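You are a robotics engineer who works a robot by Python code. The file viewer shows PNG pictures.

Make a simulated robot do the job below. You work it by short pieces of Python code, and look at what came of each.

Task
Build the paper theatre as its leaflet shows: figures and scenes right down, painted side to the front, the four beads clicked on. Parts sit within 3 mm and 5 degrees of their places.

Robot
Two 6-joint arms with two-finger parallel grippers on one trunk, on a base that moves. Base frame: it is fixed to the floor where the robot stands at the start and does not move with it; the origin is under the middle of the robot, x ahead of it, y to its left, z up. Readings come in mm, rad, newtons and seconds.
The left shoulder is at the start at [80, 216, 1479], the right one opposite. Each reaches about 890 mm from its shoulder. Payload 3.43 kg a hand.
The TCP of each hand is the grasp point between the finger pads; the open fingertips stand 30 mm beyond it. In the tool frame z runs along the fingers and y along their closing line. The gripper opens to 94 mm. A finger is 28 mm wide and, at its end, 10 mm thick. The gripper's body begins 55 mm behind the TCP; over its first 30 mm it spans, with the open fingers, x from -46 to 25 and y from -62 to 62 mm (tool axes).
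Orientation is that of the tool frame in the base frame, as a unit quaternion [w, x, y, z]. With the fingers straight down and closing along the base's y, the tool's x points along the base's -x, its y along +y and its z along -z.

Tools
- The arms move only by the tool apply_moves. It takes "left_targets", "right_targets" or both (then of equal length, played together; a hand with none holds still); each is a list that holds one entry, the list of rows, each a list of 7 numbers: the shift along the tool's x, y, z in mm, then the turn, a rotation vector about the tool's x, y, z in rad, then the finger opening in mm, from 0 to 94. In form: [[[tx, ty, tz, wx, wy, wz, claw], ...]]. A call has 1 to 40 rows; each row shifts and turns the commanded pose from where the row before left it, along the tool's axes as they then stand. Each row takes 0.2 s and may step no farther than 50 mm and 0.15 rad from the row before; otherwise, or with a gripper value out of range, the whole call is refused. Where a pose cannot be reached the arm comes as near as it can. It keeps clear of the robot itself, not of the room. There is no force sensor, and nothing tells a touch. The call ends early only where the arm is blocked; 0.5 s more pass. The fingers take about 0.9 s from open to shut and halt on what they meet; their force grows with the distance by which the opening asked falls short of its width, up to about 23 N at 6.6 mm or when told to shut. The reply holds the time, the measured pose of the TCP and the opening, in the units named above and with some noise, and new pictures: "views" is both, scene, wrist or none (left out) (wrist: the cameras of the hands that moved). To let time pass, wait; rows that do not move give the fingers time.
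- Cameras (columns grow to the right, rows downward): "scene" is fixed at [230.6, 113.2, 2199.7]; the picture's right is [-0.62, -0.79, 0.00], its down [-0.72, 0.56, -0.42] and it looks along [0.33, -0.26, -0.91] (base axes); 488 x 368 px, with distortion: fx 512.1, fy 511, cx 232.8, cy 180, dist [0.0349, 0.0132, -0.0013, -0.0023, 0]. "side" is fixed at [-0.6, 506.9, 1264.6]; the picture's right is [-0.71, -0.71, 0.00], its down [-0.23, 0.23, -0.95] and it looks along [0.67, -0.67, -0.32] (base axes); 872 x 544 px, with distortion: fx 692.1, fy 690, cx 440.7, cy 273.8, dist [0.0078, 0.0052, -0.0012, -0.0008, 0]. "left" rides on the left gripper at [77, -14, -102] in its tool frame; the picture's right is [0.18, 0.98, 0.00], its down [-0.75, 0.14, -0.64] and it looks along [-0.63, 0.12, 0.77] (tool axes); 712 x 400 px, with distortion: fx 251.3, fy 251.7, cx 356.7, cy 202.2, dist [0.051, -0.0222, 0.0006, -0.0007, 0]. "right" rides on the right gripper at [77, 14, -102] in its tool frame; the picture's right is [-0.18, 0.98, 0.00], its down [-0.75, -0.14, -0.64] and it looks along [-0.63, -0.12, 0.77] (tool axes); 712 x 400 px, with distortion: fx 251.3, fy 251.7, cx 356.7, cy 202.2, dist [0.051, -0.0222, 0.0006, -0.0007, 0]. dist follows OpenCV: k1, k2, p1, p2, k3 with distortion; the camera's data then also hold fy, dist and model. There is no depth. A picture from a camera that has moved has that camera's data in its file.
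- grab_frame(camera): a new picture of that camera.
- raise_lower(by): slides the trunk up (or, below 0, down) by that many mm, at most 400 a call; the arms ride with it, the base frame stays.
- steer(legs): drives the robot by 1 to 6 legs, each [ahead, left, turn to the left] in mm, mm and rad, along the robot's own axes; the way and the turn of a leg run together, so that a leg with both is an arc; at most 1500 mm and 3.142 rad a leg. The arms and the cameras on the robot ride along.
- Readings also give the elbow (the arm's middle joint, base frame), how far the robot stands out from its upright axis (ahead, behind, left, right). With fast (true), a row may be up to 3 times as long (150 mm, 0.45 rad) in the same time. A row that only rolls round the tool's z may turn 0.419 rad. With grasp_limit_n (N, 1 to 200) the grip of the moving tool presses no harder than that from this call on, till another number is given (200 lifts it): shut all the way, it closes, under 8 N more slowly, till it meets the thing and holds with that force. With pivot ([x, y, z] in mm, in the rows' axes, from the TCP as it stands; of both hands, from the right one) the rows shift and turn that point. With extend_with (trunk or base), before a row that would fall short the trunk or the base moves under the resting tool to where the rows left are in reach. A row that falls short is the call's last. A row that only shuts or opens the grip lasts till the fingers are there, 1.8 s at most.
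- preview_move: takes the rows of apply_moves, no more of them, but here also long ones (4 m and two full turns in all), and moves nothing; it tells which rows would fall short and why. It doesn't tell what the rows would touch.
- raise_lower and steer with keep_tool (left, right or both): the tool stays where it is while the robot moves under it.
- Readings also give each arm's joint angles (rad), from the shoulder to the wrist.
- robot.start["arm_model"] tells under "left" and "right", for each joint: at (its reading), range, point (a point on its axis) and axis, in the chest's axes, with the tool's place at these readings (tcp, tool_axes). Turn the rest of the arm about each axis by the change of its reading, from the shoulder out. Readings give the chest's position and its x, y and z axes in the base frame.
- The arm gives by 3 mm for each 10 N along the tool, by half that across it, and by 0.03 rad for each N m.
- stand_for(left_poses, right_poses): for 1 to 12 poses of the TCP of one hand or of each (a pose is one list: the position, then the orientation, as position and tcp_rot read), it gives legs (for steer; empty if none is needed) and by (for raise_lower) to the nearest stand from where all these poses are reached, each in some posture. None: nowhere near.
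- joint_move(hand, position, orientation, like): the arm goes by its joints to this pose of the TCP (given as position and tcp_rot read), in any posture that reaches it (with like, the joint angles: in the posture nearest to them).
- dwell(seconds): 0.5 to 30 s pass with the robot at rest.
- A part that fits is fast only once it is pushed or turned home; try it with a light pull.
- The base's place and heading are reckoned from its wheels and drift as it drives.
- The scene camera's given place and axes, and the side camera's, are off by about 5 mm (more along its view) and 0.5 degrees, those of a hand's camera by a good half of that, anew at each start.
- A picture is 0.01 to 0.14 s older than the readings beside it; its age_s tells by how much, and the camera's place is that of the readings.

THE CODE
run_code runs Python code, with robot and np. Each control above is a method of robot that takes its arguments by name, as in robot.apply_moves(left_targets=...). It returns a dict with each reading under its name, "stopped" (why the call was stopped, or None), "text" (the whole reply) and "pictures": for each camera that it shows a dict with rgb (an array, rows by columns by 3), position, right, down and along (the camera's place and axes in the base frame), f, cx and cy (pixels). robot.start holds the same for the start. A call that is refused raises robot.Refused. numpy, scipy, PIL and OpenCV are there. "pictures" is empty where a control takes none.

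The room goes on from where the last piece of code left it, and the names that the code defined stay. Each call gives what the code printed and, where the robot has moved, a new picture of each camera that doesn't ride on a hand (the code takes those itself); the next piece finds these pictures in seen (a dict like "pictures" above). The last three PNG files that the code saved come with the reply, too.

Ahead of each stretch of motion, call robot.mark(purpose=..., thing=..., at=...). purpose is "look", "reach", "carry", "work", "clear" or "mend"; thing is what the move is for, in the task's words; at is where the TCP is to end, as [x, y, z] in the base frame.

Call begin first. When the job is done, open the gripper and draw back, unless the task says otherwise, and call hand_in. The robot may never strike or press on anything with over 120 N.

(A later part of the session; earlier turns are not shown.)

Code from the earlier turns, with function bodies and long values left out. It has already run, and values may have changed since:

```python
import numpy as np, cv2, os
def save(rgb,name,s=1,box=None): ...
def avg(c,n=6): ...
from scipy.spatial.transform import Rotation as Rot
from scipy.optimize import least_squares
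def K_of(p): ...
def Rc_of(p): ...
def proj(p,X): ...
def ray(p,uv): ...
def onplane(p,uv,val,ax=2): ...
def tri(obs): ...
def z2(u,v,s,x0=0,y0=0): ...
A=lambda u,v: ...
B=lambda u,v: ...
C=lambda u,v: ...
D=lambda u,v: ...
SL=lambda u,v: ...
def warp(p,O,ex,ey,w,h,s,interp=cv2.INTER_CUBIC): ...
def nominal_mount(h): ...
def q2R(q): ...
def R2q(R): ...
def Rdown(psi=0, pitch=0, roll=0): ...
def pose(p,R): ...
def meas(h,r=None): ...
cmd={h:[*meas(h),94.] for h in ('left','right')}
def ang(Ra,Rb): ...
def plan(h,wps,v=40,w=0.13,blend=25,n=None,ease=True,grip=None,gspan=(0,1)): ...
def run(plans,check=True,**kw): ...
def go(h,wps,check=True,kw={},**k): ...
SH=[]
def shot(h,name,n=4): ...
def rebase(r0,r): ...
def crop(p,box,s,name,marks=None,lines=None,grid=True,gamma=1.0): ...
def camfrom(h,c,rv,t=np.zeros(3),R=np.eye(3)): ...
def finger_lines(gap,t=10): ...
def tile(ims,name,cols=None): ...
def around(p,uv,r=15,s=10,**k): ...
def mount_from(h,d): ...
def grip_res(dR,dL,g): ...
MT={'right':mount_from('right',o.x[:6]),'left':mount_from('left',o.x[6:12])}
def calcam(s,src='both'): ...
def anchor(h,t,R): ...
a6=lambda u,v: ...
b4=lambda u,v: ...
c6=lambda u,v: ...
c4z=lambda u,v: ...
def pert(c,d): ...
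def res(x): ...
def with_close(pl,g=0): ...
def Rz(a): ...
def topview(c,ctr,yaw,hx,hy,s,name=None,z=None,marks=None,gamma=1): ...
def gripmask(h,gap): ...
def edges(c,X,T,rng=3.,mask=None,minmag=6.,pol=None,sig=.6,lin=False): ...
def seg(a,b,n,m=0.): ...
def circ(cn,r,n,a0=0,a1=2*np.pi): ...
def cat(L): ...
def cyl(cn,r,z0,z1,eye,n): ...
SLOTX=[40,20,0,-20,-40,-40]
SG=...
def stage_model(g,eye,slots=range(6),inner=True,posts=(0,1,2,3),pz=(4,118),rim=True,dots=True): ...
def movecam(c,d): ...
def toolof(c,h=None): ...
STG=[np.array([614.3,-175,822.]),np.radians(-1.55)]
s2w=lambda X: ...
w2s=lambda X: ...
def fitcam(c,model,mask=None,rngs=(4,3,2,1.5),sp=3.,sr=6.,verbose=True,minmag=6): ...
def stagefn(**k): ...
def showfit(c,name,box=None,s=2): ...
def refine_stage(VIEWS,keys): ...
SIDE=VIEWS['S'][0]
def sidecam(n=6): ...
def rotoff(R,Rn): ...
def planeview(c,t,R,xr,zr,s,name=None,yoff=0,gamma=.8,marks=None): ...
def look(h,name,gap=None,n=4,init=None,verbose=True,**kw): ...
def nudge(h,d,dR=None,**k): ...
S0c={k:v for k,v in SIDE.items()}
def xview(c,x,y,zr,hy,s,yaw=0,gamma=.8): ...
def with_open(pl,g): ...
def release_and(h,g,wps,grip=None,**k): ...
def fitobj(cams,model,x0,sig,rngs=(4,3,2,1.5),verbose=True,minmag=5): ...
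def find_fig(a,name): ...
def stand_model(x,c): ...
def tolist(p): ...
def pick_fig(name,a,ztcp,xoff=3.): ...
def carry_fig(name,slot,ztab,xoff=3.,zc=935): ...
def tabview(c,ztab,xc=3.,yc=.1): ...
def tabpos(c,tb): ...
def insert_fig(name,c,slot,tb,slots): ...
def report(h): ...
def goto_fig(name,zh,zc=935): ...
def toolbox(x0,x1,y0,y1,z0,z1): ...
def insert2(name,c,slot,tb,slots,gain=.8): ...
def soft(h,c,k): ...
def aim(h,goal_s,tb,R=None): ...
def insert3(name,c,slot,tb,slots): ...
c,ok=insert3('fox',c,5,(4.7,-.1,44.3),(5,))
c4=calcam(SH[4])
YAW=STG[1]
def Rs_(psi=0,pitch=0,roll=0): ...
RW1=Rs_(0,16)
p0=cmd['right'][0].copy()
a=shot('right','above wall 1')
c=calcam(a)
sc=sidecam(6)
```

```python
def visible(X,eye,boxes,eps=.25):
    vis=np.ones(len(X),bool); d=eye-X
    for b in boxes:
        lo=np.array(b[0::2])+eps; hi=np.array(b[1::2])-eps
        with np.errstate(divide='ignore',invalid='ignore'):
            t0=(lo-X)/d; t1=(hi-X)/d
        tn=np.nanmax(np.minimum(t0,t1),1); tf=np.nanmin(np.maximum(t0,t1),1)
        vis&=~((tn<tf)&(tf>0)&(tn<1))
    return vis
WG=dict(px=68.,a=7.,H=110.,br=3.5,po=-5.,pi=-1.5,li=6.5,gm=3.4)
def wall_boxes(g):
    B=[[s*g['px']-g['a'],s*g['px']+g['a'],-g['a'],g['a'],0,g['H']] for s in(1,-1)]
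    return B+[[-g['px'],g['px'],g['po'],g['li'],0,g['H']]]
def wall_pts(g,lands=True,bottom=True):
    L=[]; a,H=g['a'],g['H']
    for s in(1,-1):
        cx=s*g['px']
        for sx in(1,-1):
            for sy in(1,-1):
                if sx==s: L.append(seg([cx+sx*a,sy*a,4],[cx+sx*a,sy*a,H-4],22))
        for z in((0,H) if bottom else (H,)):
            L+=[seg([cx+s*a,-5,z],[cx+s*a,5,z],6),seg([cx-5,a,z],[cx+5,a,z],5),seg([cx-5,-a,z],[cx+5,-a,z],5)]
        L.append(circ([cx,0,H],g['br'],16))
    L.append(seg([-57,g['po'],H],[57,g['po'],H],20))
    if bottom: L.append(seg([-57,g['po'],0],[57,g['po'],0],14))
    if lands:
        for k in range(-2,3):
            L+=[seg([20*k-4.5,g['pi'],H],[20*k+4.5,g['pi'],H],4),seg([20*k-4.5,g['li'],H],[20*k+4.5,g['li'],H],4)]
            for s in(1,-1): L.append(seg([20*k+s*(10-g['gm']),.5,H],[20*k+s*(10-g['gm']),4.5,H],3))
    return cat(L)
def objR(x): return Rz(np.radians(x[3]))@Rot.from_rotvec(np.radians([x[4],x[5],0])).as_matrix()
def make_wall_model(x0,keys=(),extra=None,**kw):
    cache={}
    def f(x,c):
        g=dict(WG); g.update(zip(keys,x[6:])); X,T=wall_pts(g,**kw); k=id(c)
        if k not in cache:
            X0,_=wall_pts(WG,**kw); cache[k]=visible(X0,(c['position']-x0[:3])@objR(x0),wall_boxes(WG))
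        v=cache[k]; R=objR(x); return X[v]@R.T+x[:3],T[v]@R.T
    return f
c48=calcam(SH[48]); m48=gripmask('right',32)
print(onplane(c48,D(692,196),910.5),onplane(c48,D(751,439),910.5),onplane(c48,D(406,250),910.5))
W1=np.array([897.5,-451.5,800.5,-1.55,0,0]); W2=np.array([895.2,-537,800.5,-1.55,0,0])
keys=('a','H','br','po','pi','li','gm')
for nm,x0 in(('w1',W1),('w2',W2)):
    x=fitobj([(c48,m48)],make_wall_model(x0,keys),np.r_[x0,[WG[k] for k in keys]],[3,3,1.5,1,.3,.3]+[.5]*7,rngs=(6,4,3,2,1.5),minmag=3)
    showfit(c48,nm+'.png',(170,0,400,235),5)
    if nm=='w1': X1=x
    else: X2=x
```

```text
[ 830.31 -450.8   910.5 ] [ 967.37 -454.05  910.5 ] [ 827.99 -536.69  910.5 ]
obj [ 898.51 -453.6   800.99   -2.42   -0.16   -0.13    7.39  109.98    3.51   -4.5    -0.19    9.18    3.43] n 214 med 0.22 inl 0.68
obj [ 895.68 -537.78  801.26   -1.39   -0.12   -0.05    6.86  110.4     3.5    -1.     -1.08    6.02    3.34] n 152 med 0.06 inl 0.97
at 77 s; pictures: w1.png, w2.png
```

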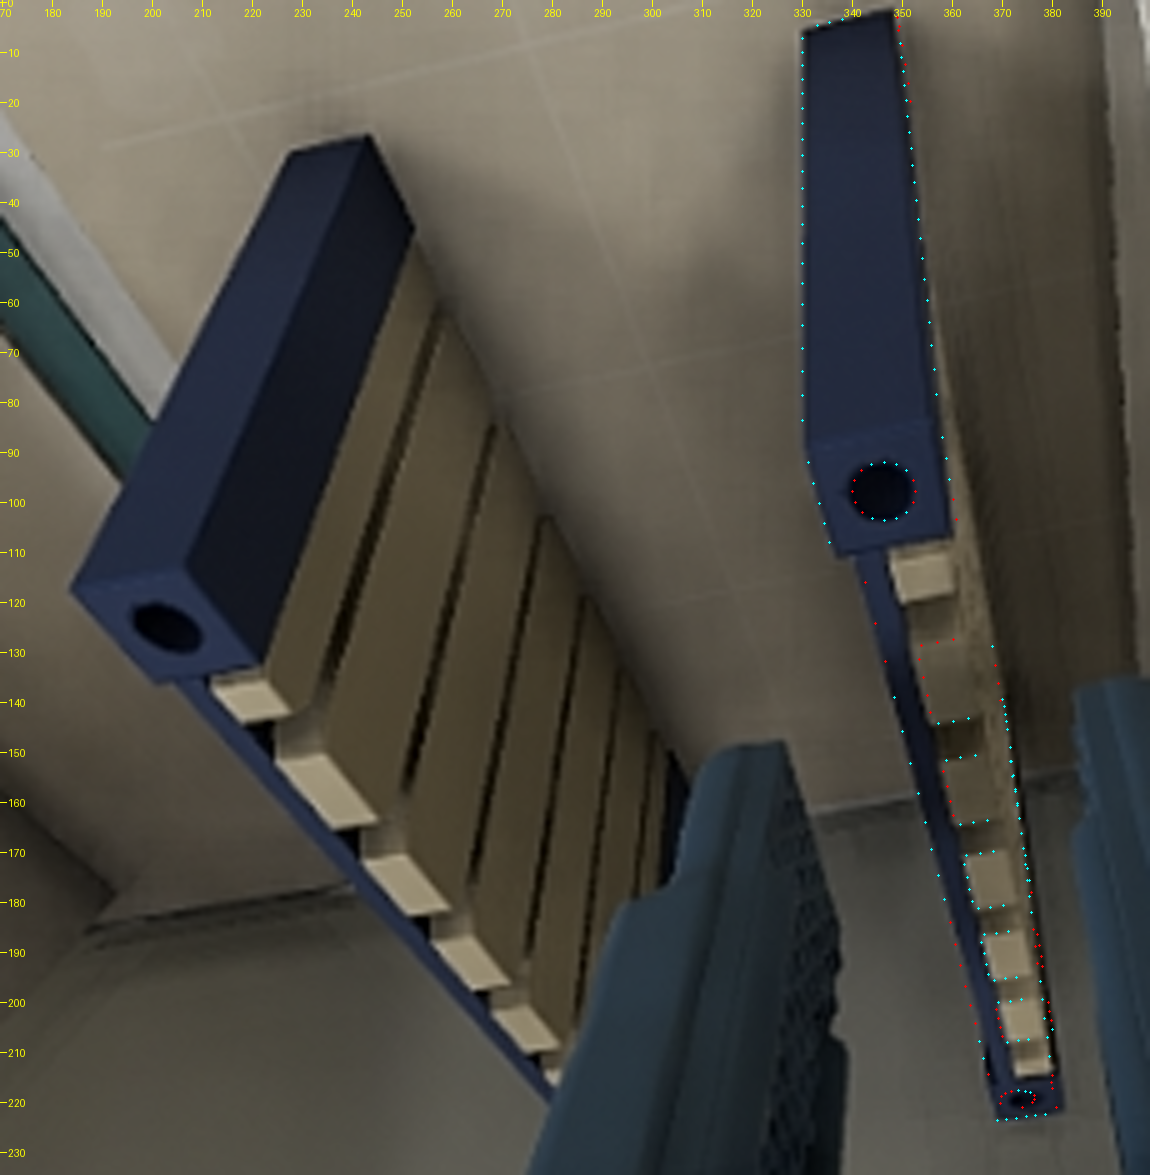

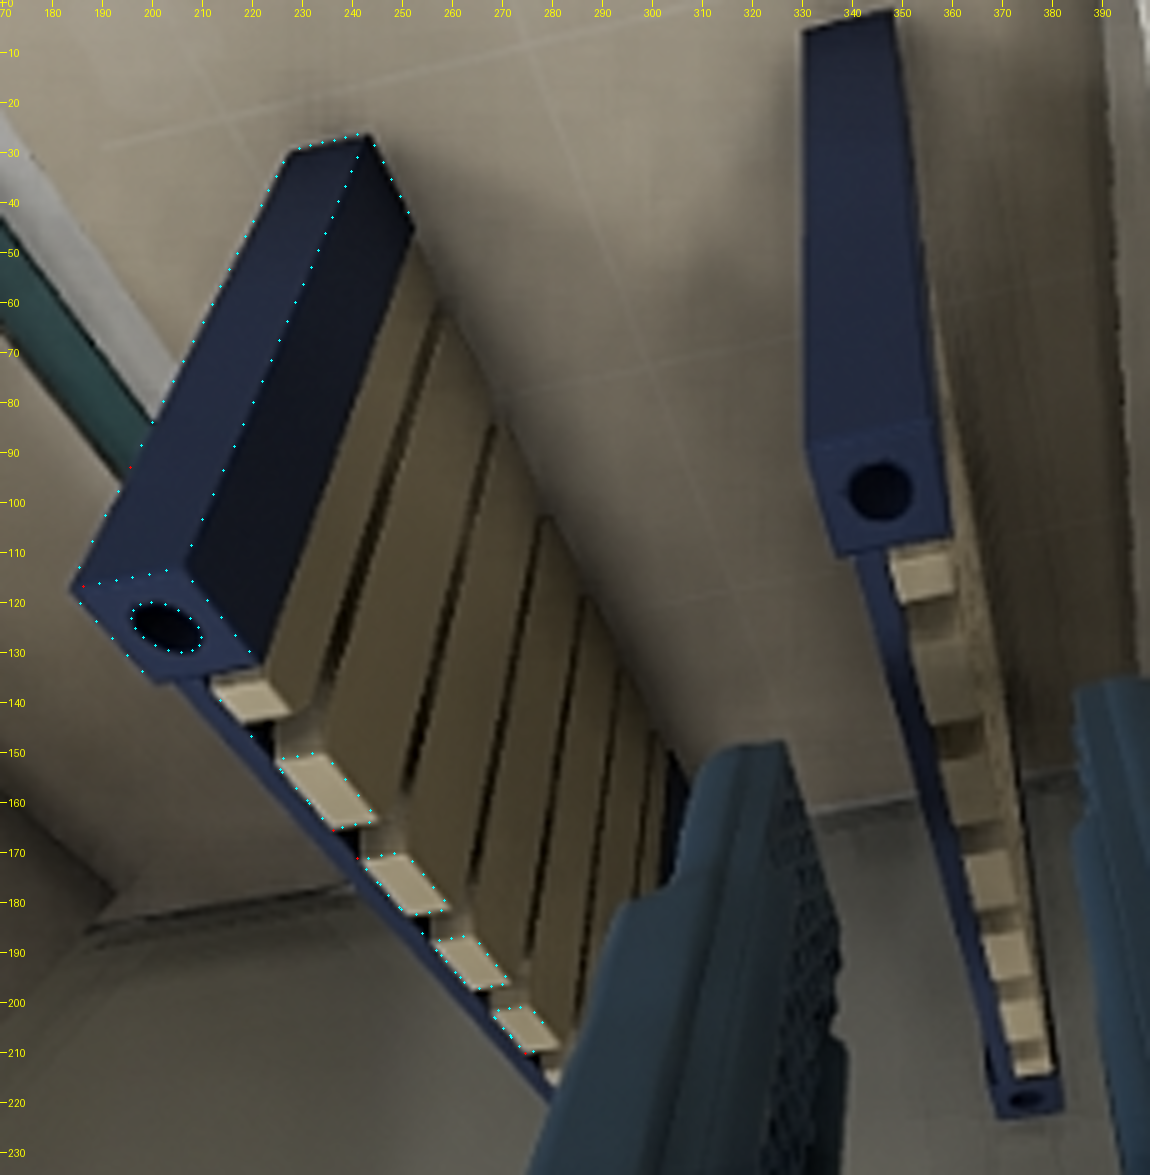

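```python
WG.update(pi=-1.1,li=6.0,po=-4.3,a=6.9,H=110.2)
W1=np.array([898.3,-452.3,801,-1.4,0,0])
x=fitobj([(c48,m48)],make_wall_model(W1,keys),np.r_[W1,[WG[k] for k in keys]],[3,3,1.5,1,.3,.3]+[.3]*7,rngs=(2,1.5,1.2),minmag=3); X1=x
showfit(c48,'a.png',(310,0,400,235),6)
```

```text
obj [ 898.21 -452.67  801.06   -1.5    -0.14   -0.11    7.12  110.23    3.51   -5.01   -1.14    6.12    3.45] n 208 med 0.12 inl 0.80
at 77 s; pictures: a.png
```

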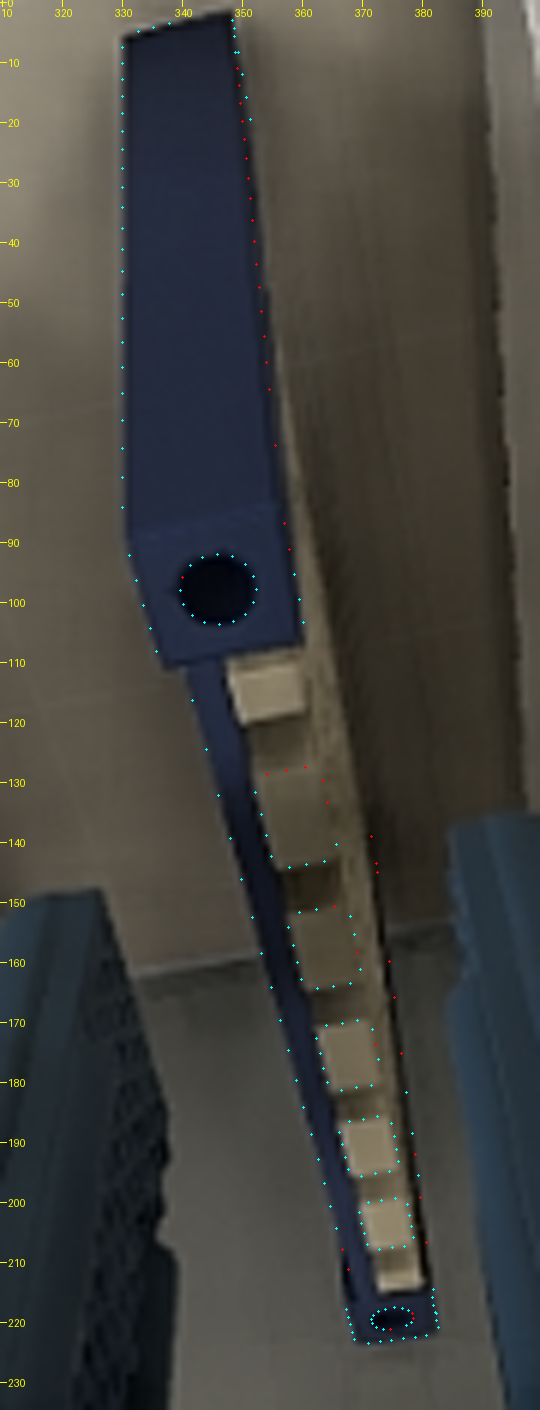

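```python
WG.update(pi=-1.1,li=6.05,po=-4.9,a=7.0,H=110.2,gm=3.4)
anchor('right',*c48['tool'])
Rw=objR(X1); tgt=X1[:3]+Rw@[-40,.6,WG['H']+7]; Rg=Rw@Rdown(0,np.radians(16))
robot.mark(purpose='reach',thing='right side wall',at=tolist(tgt))
run({'right':with_close(plan('right',[(tgt+[-4,0,24],Rg),(tgt,Rg)],v=22,grip=22))})
g=shot('right','wall 1 gripped',4)
def toolcam(s):
    h=s['hand']; c=camfrom(h,*MT[h]); c.update(rgb=s['rgb'],hand=h); return c
def held_wall(s,pitch,x0,rngs=(3,2,1.5,1.2),name='a.png',box=(290,0,420,250)):
    """pose of the wall in a level frame tied to the tool (origin TCP, tool = Rdown(0,pitch))"""
    h=s['hand']; c=camfrom(h,*MT[h],np.zeros(3),Rdown(0,np.radians(pitch))); c.update(rgb=s['rgb'],hand=h)
    x0=np.array(x0,float); x=fitobj([(c,gripmask(h,s['gap']))],make_wall_model(x0),x0,[2,.6,2,.5,.5,1.5],rngs=rngs,minmag=3)
    if name: showfit(c,name,box,5)
    return x
HW=held_wall(g,16,[40,-.6,-117.2,0,0,0])
save(g['rgb'],'b.png',2)
```

```text
right t 78.8 at [ 856.9 -449.   915.7] off cmd [-1.13  1.72 -2.49] gap 14.0 q [-0.028, 0.398, 0.0, 1.147, -0.016, -1.264, 0.061] chest z 1478.5 stopped None
shot 49 wall 1 gripped cam in tool [  78.36   15.34 -102.61]
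obj [  40.48   -2.82 -115.16   -0.56   -1.22   -0.57] n 73 med 0.19 inl 0.81
at 79 s; pictures: scene, side, a.png, b.png
```

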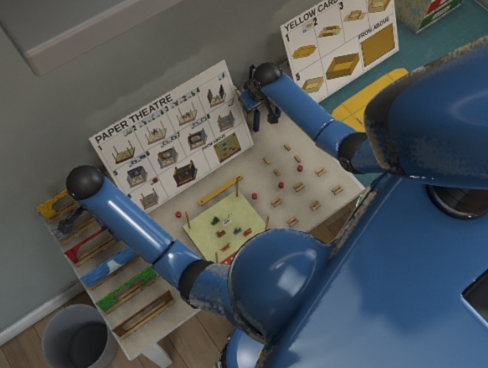

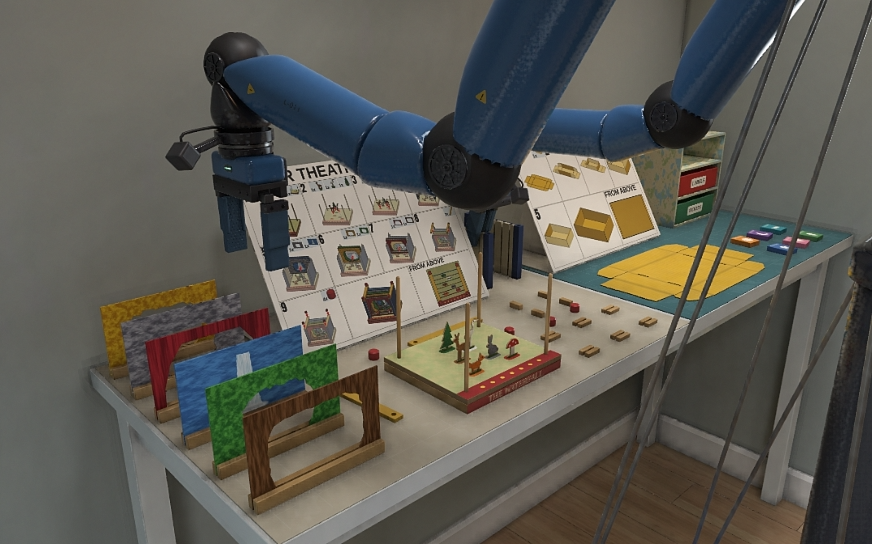

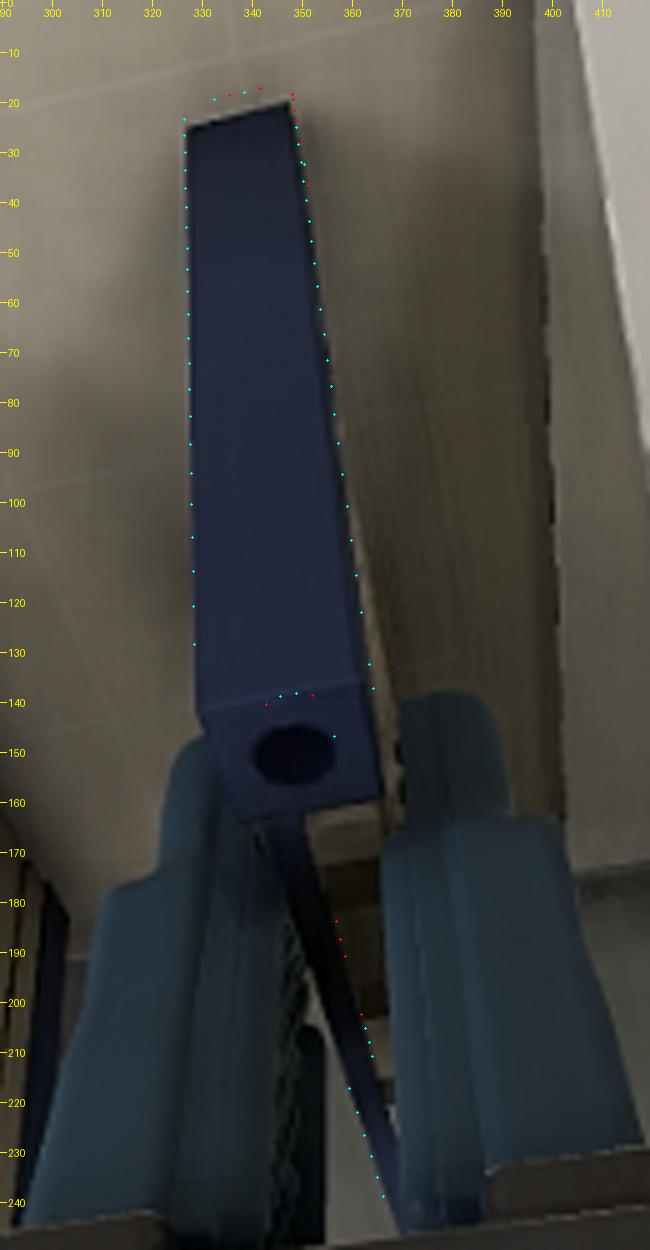

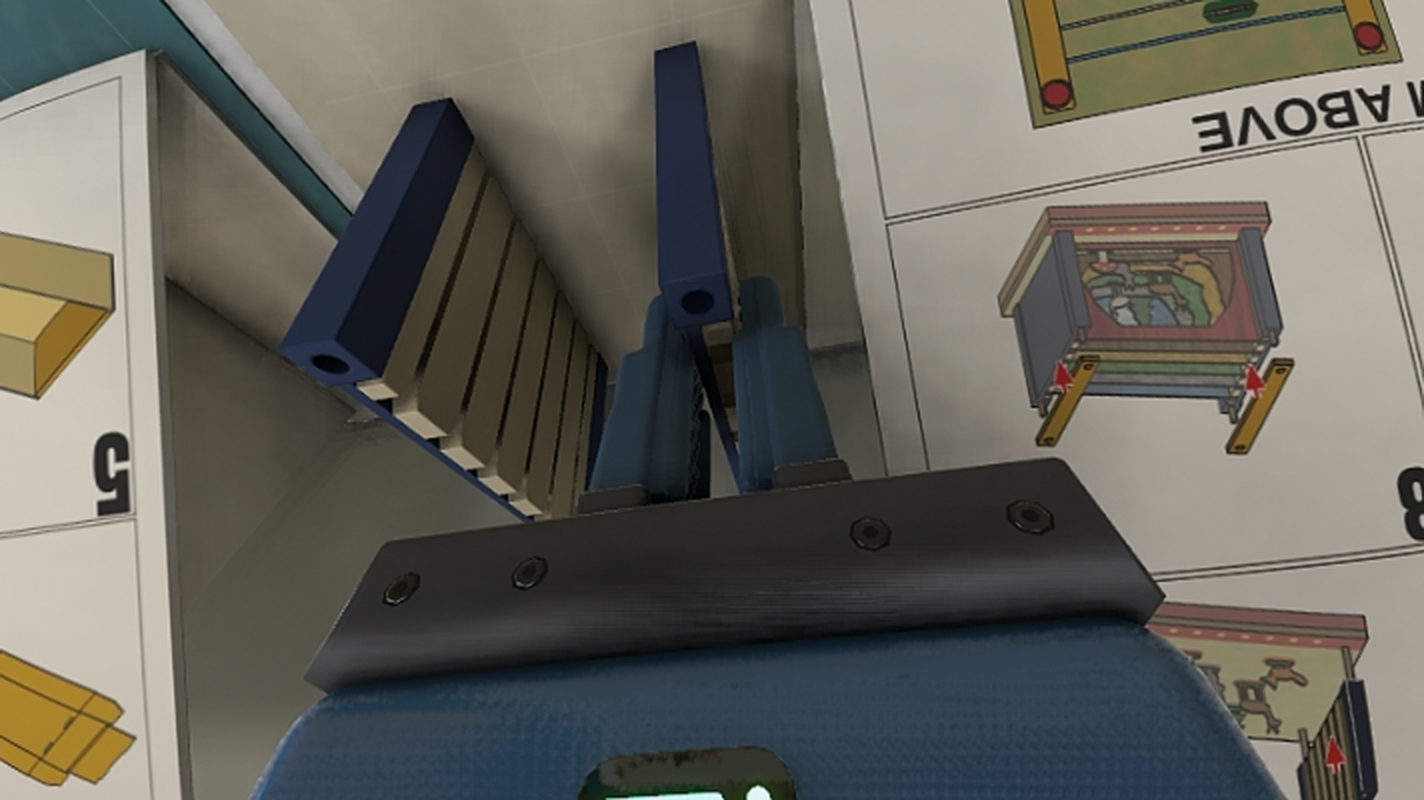

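```python
p=cmd['right'][0]+[-1,-.8,6]
robot.mark(purpose='mend',thing='right side wall',at=tolist(p))
cmd['right'][2]=19
run({'right':with_close(with_open(plan('right',[(p,None)],n=2),19))})
g=shot('right','wall 1 gripped',4)
crop(g,(290,0,420,250),5,'a.png',gamma=.6)
```

```text
right t 80.6 at [ 856.1 -451.1  921.5] off cmd [-0.93  0.42 -2.69] gap 10.7 q [-0.023, 0.396, 0.0, 1.168, -0.012, -1.285, 0.058] chest z 1478.5 stopped None
shot 50 wall 1 gripped cam in tool [  77.4    16.05 -101.27]
at 81 s; pictures: scene, side, a.png
```

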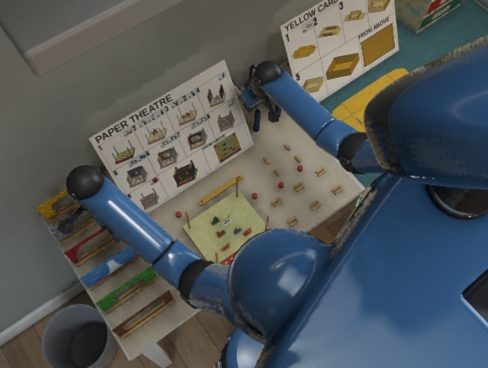

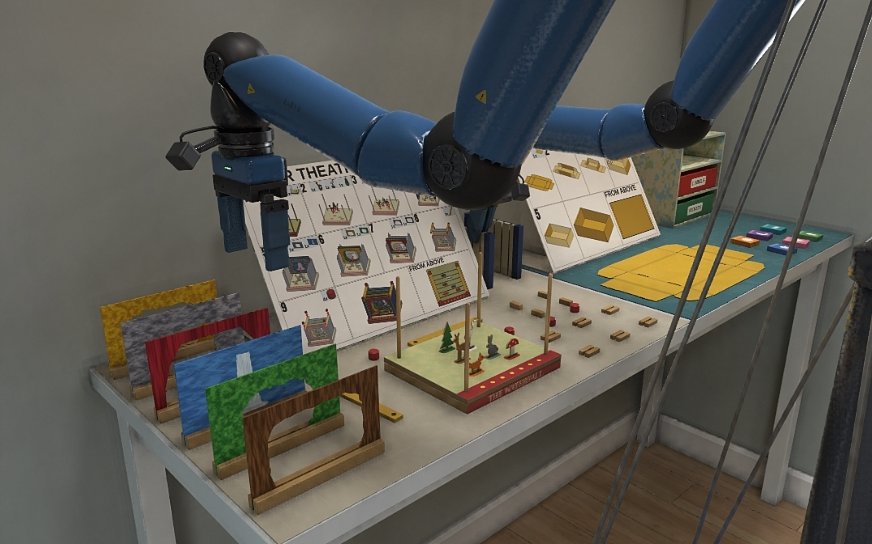

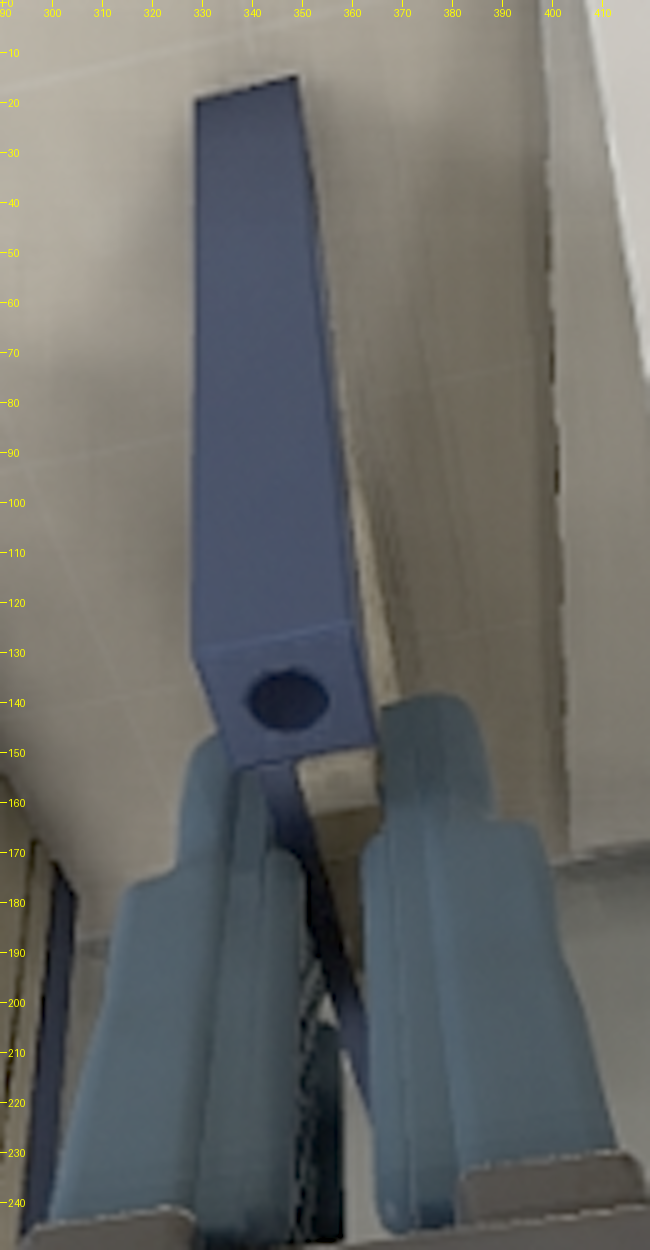

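```python
def near_tube_pts(g,s=-1):
    a,H=g['a'],g['H']; cx=s*g['px']; L=[]
    L.append(seg([cx+s*a,-a,4],[cx+s*a,-a,H-3],30))
    L.append(seg([cx-s*a,a,4],[cx-s*a,a,H-3],30))
    L+=[seg([cx+s*a,-5.5,0],[cx+s*a,5.5,0],10),seg([cx-5,-a,H],[cx+5,-a,H],8),seg([cx-5,a,H],[cx+5,a,H],8),seg([cx-s*a,0,H],[cx-s*a,5,H],6),circ([cx,0,H],g['br'],24)]
    L.append(seg([-60,g['pi'],H],[-54.5,g['pi'],H],6))
    return cat(L)
def levelcam(s,pitch):
    h=s['hand']; c=camfrom(h,*MT[h],np.zeros(3),Rdown(0,np.radians(pitch))); c.update(rgb=s['rgb'],hand=h); return c
def held_wall(s,pitch,x0,pts=None,name='a.png',box=(300,0,400,180),sig=(2,.7,2,.25,.4,1.5)):
    c=levelcam(s,pitch); x0=np.array(x0,float)
    if pts:
        P3=[[-68,0,WG['H']],[-75,-7,0],[-75,7,0]]
        x0=least_squares(lambda x:np.r_[(proj(c,np.array(P3)@objR(x).T+x[:3])-pts).ravel()/.4,(x-x0)/sig],x0).x; print('from points',x0)
    def mod(x,c): X,T=near_tube_pts(WG); R=objR(x); return X@R.T+x[:3],T@R.T
    x=fitobj([(c,None)],mod,x0,sig,rngs=(2,1.5,1.2),minmag=4)
    if name: showfit(c,name,box,6)
    return x
HW=held_wall(g,16,[41,-.6,-120.5,0,0,0],[(347,139.5),(328.7,19.5),(349.2,14.5)])
def wall_in_tool(x,pitch):
    R0=Rdown(0,np.radians(pitch)); return R0.T@x[:3],R0.T@objR(x)
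def tool_for(obj_p,obj_R,held):
    p,R=held; Rt=obj_R@R.T; return obj_p-Rt@p,Rt
held=wall_in_tool(HW,16)
end,Rend=tool_for(s2w([0,-82.8,133]),Rz(YAW),held); print(end)
anchor('right',calcam(g)['tool'][0]*.5+cmd['right'][0]*.5,cmd['right'][1])
p0=cmd['right'][0].copy()
pl=plan('right',[(p0+[0,0,25],None),([800,-445,1035],Rend),([690,-370,1075],Rend),(end+[0,-15,6],Rend),(end,Rend)],blend=40,v=36)
print(robot.preview_move(right_targets=[pl[0]])['text'])
```

```text
from points [  41.85   -0.98 -120.6     0.07   -0.14   -0.45]
obj [  41.43   -2.54 -119.8    -1.06   -0.35   -0.48] n 120 med 0.11 inl 0.88
[ 571.64 -255.62 1075.15]
every row is in reach
at 81 s; pictures: scene, side, a.png
```

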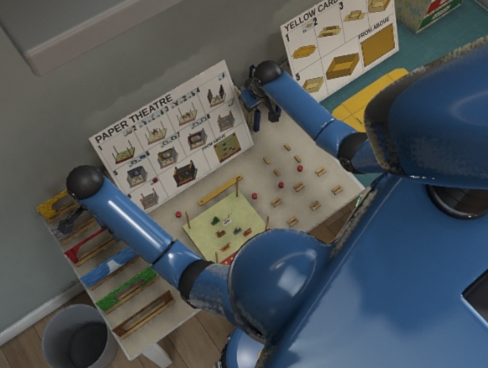

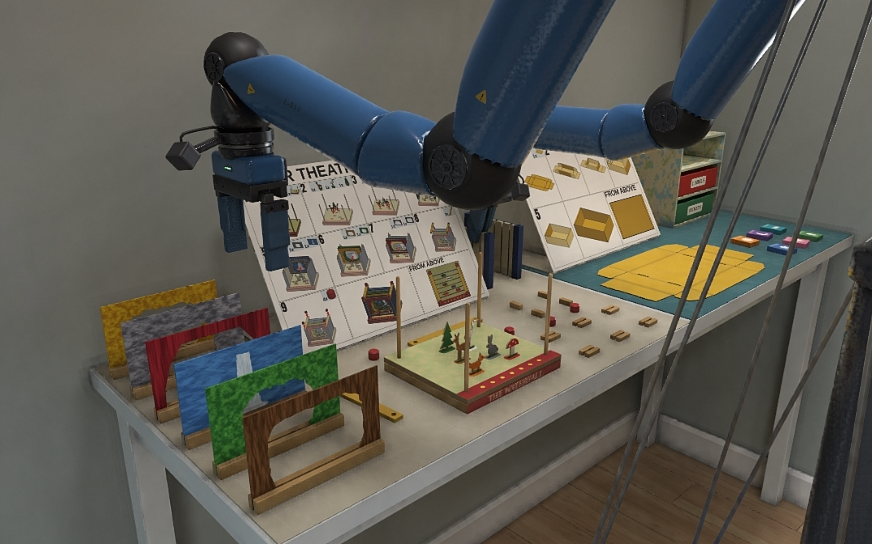

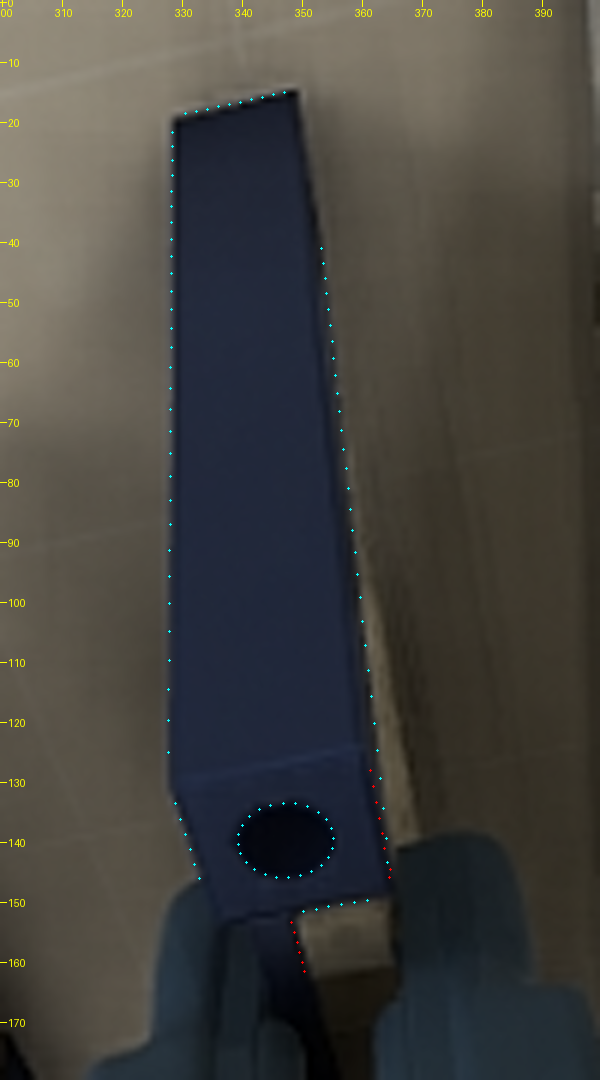

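```python
c35=SH[35]['vis']
def on_axis(c,uv,xy):
    d=Rz(-YAW)@ray(c,uv); o=w2s(c['position']); t=((np.array(xy)-o[:2])@d[:2])/(d[:2]@d[:2]); return o+t*d
print('post top',on_axis(c35,D(957,421),[-67.8,-82.8]),on_axis(SH[29]['vis'],D(1400,95),[-67.8,-82.8]))
PH=float(on_axis(c35,D(957,421),[-67.8,-82.8])[2])
assert 120<PH<130
HW=np.array([41.6,-.8,-120.3,0,0,-.4]); held=wall_in_tool(HW,16)
end,Rend=tool_for(s2w([0,-82.8,PH+8]),Rz(YAW),held); print(end)
robot.mark(purpose='carry',thing='right side wall',at=tolist(end))
go('right',[(p0+[0,0,30],None),([790,-452,1020],Rend),([695,-448,1068],Rend),(end+[8,-35,7],Rend),(end,Rend)],blend=35,v=36)
c=look('right','wall 1 hover',slots=(),posts=(0,2))
showfit(c,'a.png')
sc=sidecam(6); crop(sc,(450,170,590,330),7,'b.png',gamma=.75)
```

```text
post top [-68.1  -82.94 124.99] [-67.86 -82.97 124.8 ]
[ 571.34 -255.87 1075.57]
right t 84.1 at [ 571.  -256.6 1076.9] off cmd [-0.34 -0.73  1.33] gap 10.7 q [-0.784, -0.054, 0.0, 2.265, -0.216, -2.014, 0.703] chest z 1477.9 stopped None
shot 51 wall 1 hover cam in tool [  78.34   14.59 -101.56]
fit d [-0.18  0.04 -1.22  1.    1.2  -1.01] n 80 med err 0.07 inl 0.96
  visual TCP in stage [-41.94 -82.42 253.15] | minus cmd [-1.18 -0.42 -0.42] rot [ 1.    2.64 -2.12] | minus reading [-0.86  0.34 -1.75] | minus cam reading [ 0.29 -0.33 -0.97]
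at 84 s; pictures: scene, side, a.png, b.png
```

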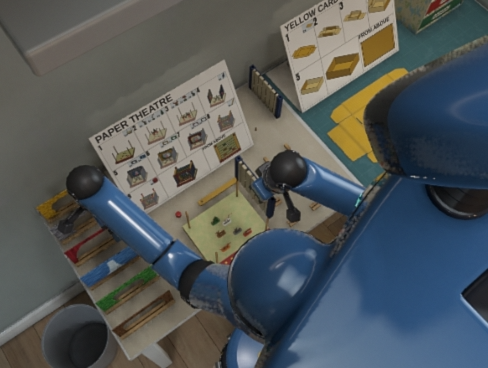

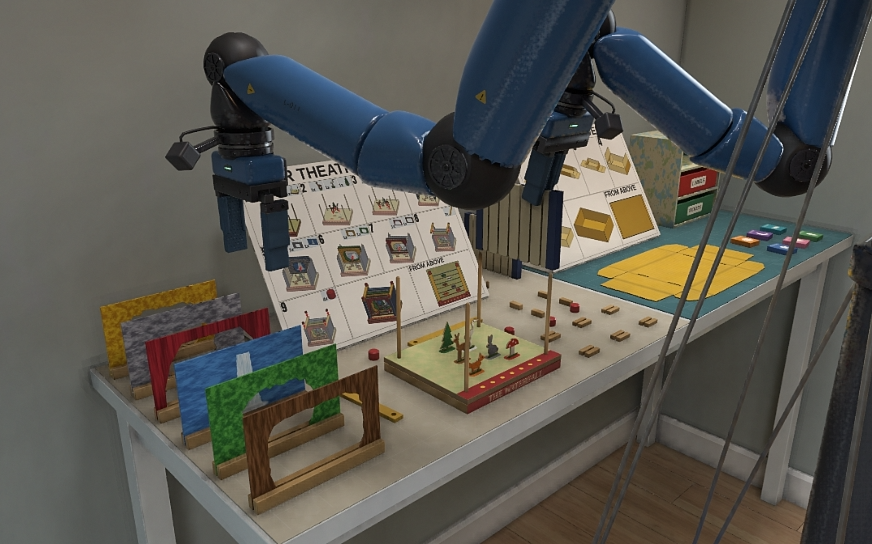

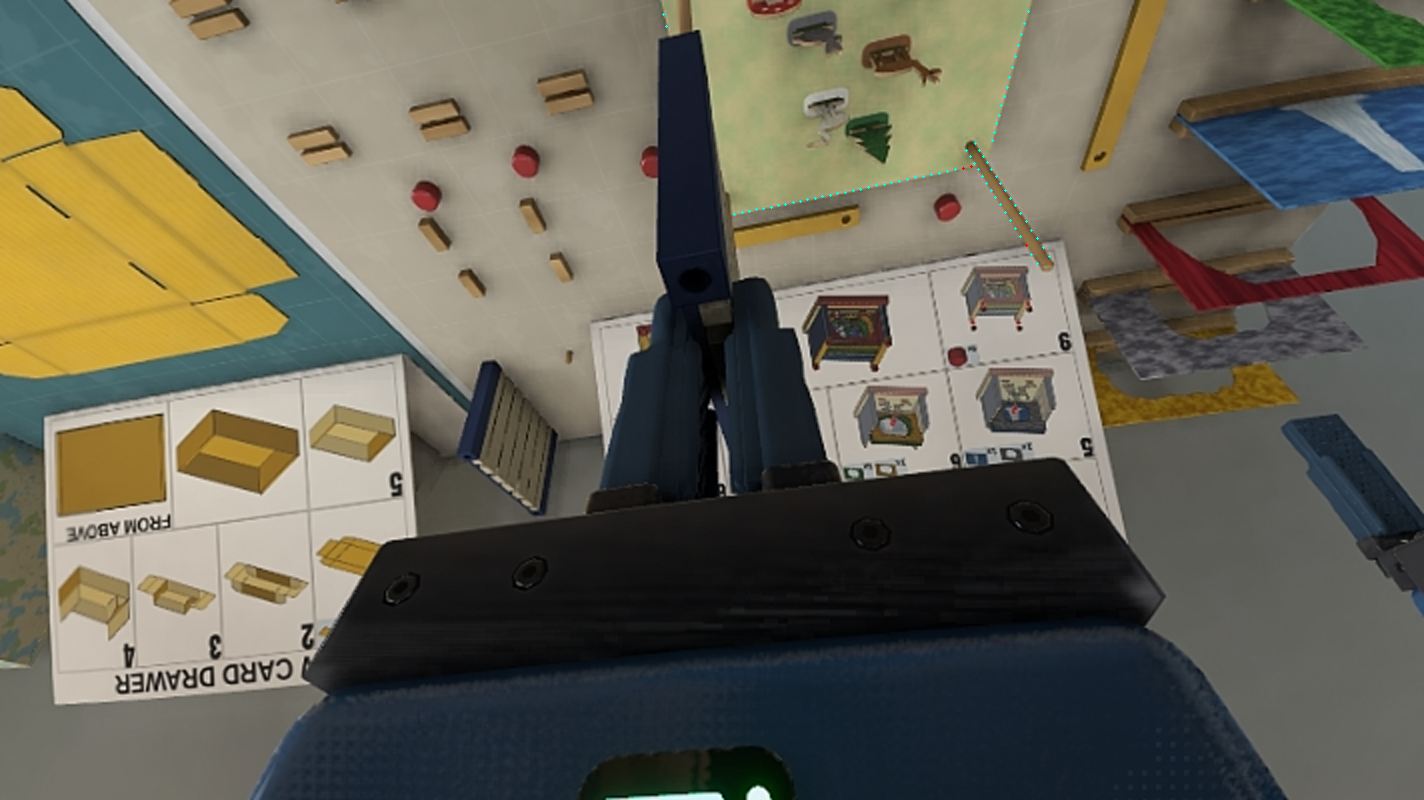

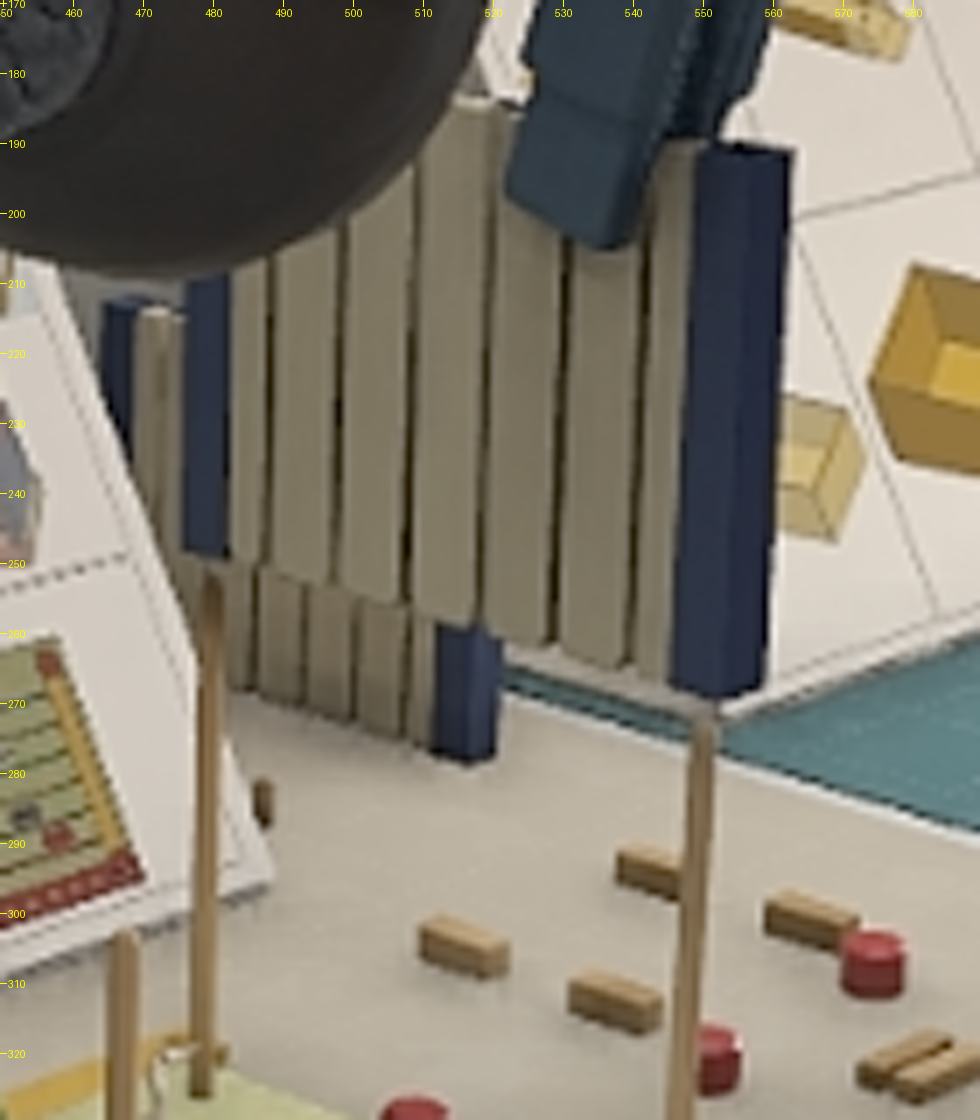

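```python
SG.update(px=67.9,py=82.9,pr=2.93)
def stage_pts2(eye,posts,pz=(4,118),slots=range(6)):
    X,T=stage_model(SG,w2s(eye),slots=slots,inner=False,posts=posts,pz=pz); return X,T
def held_mask(c,Pw,Rw,gap,h='right',grow=2):
    m=gripmask(h,gap).astype(np.uint8); mm=np.zeros_like(m)
    for b in wall_boxes(WG):
        X=np.array([[x,y,z] for x in b[0:2] for y in b[2:4] for z in b[4:6]])@Rw.T+Pw
        cv2.fillConvexPoly(mm,cv2.convexHull(np.round(proj(c,X)).astype(np.int32)),1)
    return (m>0)|(cv2.dilate(mm,np.ones((2*grow+1,2*grow+1),np.uint8))>0)
def side_wall_pts(zmax=(62,104)):
    a=WG['a']; L=[]; px=WG['px']
    # near (front) tube and far tube as the side camera sees the inner face
    L+=[seg([-px-a,-a,3],[-px-a,-a,zmax[1]],20),seg([-px+a,a,3],[-px+a,a,zmax[1]],20),seg([-px-a,-5,0],[-px-a,5,0],4),seg([-px-5,a,0],[-px+5,a,0],4)]
    L+=[seg([px+a,a,3],[px+a,a,zmax[0]-8],12),seg([px-5,a,0],[px+5,a,0],4)]
    return cat(L)
def wall_state(c,held,pitch,sc=None,posts=(0,2,3),show=True):
    t,R=c['tool']; Pw=t+R@held[0]; Rw=R@held[1]
    m=held_mask(c,Pw,Rw,SH[-1]['gap'])
    c2=fitcam(c,stagefn(inner=False,posts=posts),m,rngs=(2,1.5,1.2),sp=1.5,sr=3); c2['hand']='right'; c2['tool']=toolof(c2); t,R=c2['tool']
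    print('  TCP',w2s(t))
    return c2
c2=wall_state(c,held,16)
def plate_edge(x0,x1,n): return seg([x0,WG['po'],WG['H']],[x1,WG['po'],WG['H']],n)
def held_wall(s,pitch,x0,name='a.png',box=(300,0,400,250),sig=(2,.7,2,.15,.4,1.5),s_=-1):
    c=levelcam(s,pitch); x0=np.array(x0,float)
    def mod(x,c): X,T=near_tube_pts(WG,s_); R=objR(x); return X@R.T+x[:3],T@R.T
    x=fitobj([(c,None)],mod,x0,np.array(sig)*[1,1,1,.1,1,1],rngs=(3,2,1.5,1.2),minmag=3)
    if name:
        R=objR(x); crop(c,box,6,name,gamma=.45,lines=[proj(c,plate_edge(-60,60,10)[0]@R.T+x[:3]),proj(c,circ([-68,0,WG['H']],3.5,20)[0]@R.T+x[:3]),proj(c,np.array([[-75,-7,110.2],[-75,-7,0],[-75,7,0],[-61,7,0],[-61,7,110.2]])@R.T+x[:3])])
    return x
HW=held_wall(SH[-1],16,HW); held=wall_in_tool(HW,16)
def wall_report(c,held):
    t,R=c['tool']; Pw=t+R@held[0]; Rw=R@held[1]
    e=[w2s(Pw+Rw@[s*68,0,0]) for s in(-1,1)]
    print('  bores at',e[0],e[1],'rot',rotoff(Rw,Rz(YAW))); return Pw,Rw
Pw,Rw=wall_report(c2,held)
def wire(boxes): return [l for b in boxes for l in toolbox(*b)]
L=[proj(sc,l@Rw.T+Pw) for l in wire(wall_boxes(WG)[:2])]+[(proj(sc,s2w([[sx*67.9,-82.9,125],[sx*67.9,-82.9,60]])),(255,0,255)) for sx in(1,-1)]
crop(sc,(465,180,575,300),11,'b.png',gamma=.75,lines=L)
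showfit(c2,'c.png',(310,0,560,150),6)
```

```text
fit d [-1.64  0.11  0.42 -0.22 -2.21 -2.04] n 165 med err 0.10 inl 0.90
  TCP [-43.44 -82.58 253.8 ]
obj [  41.77   -0.93 -121.11   -0.     -0.12   -0.16] n 121 med 0.13 inl 0.90
  bores at [-70.57 -83.3  132.7 ] [ 65.43 -83.87 132.06] rot [-1.12  4.76 -4.17]
at 84 s; pictures: a.png, b.png, c.png
```

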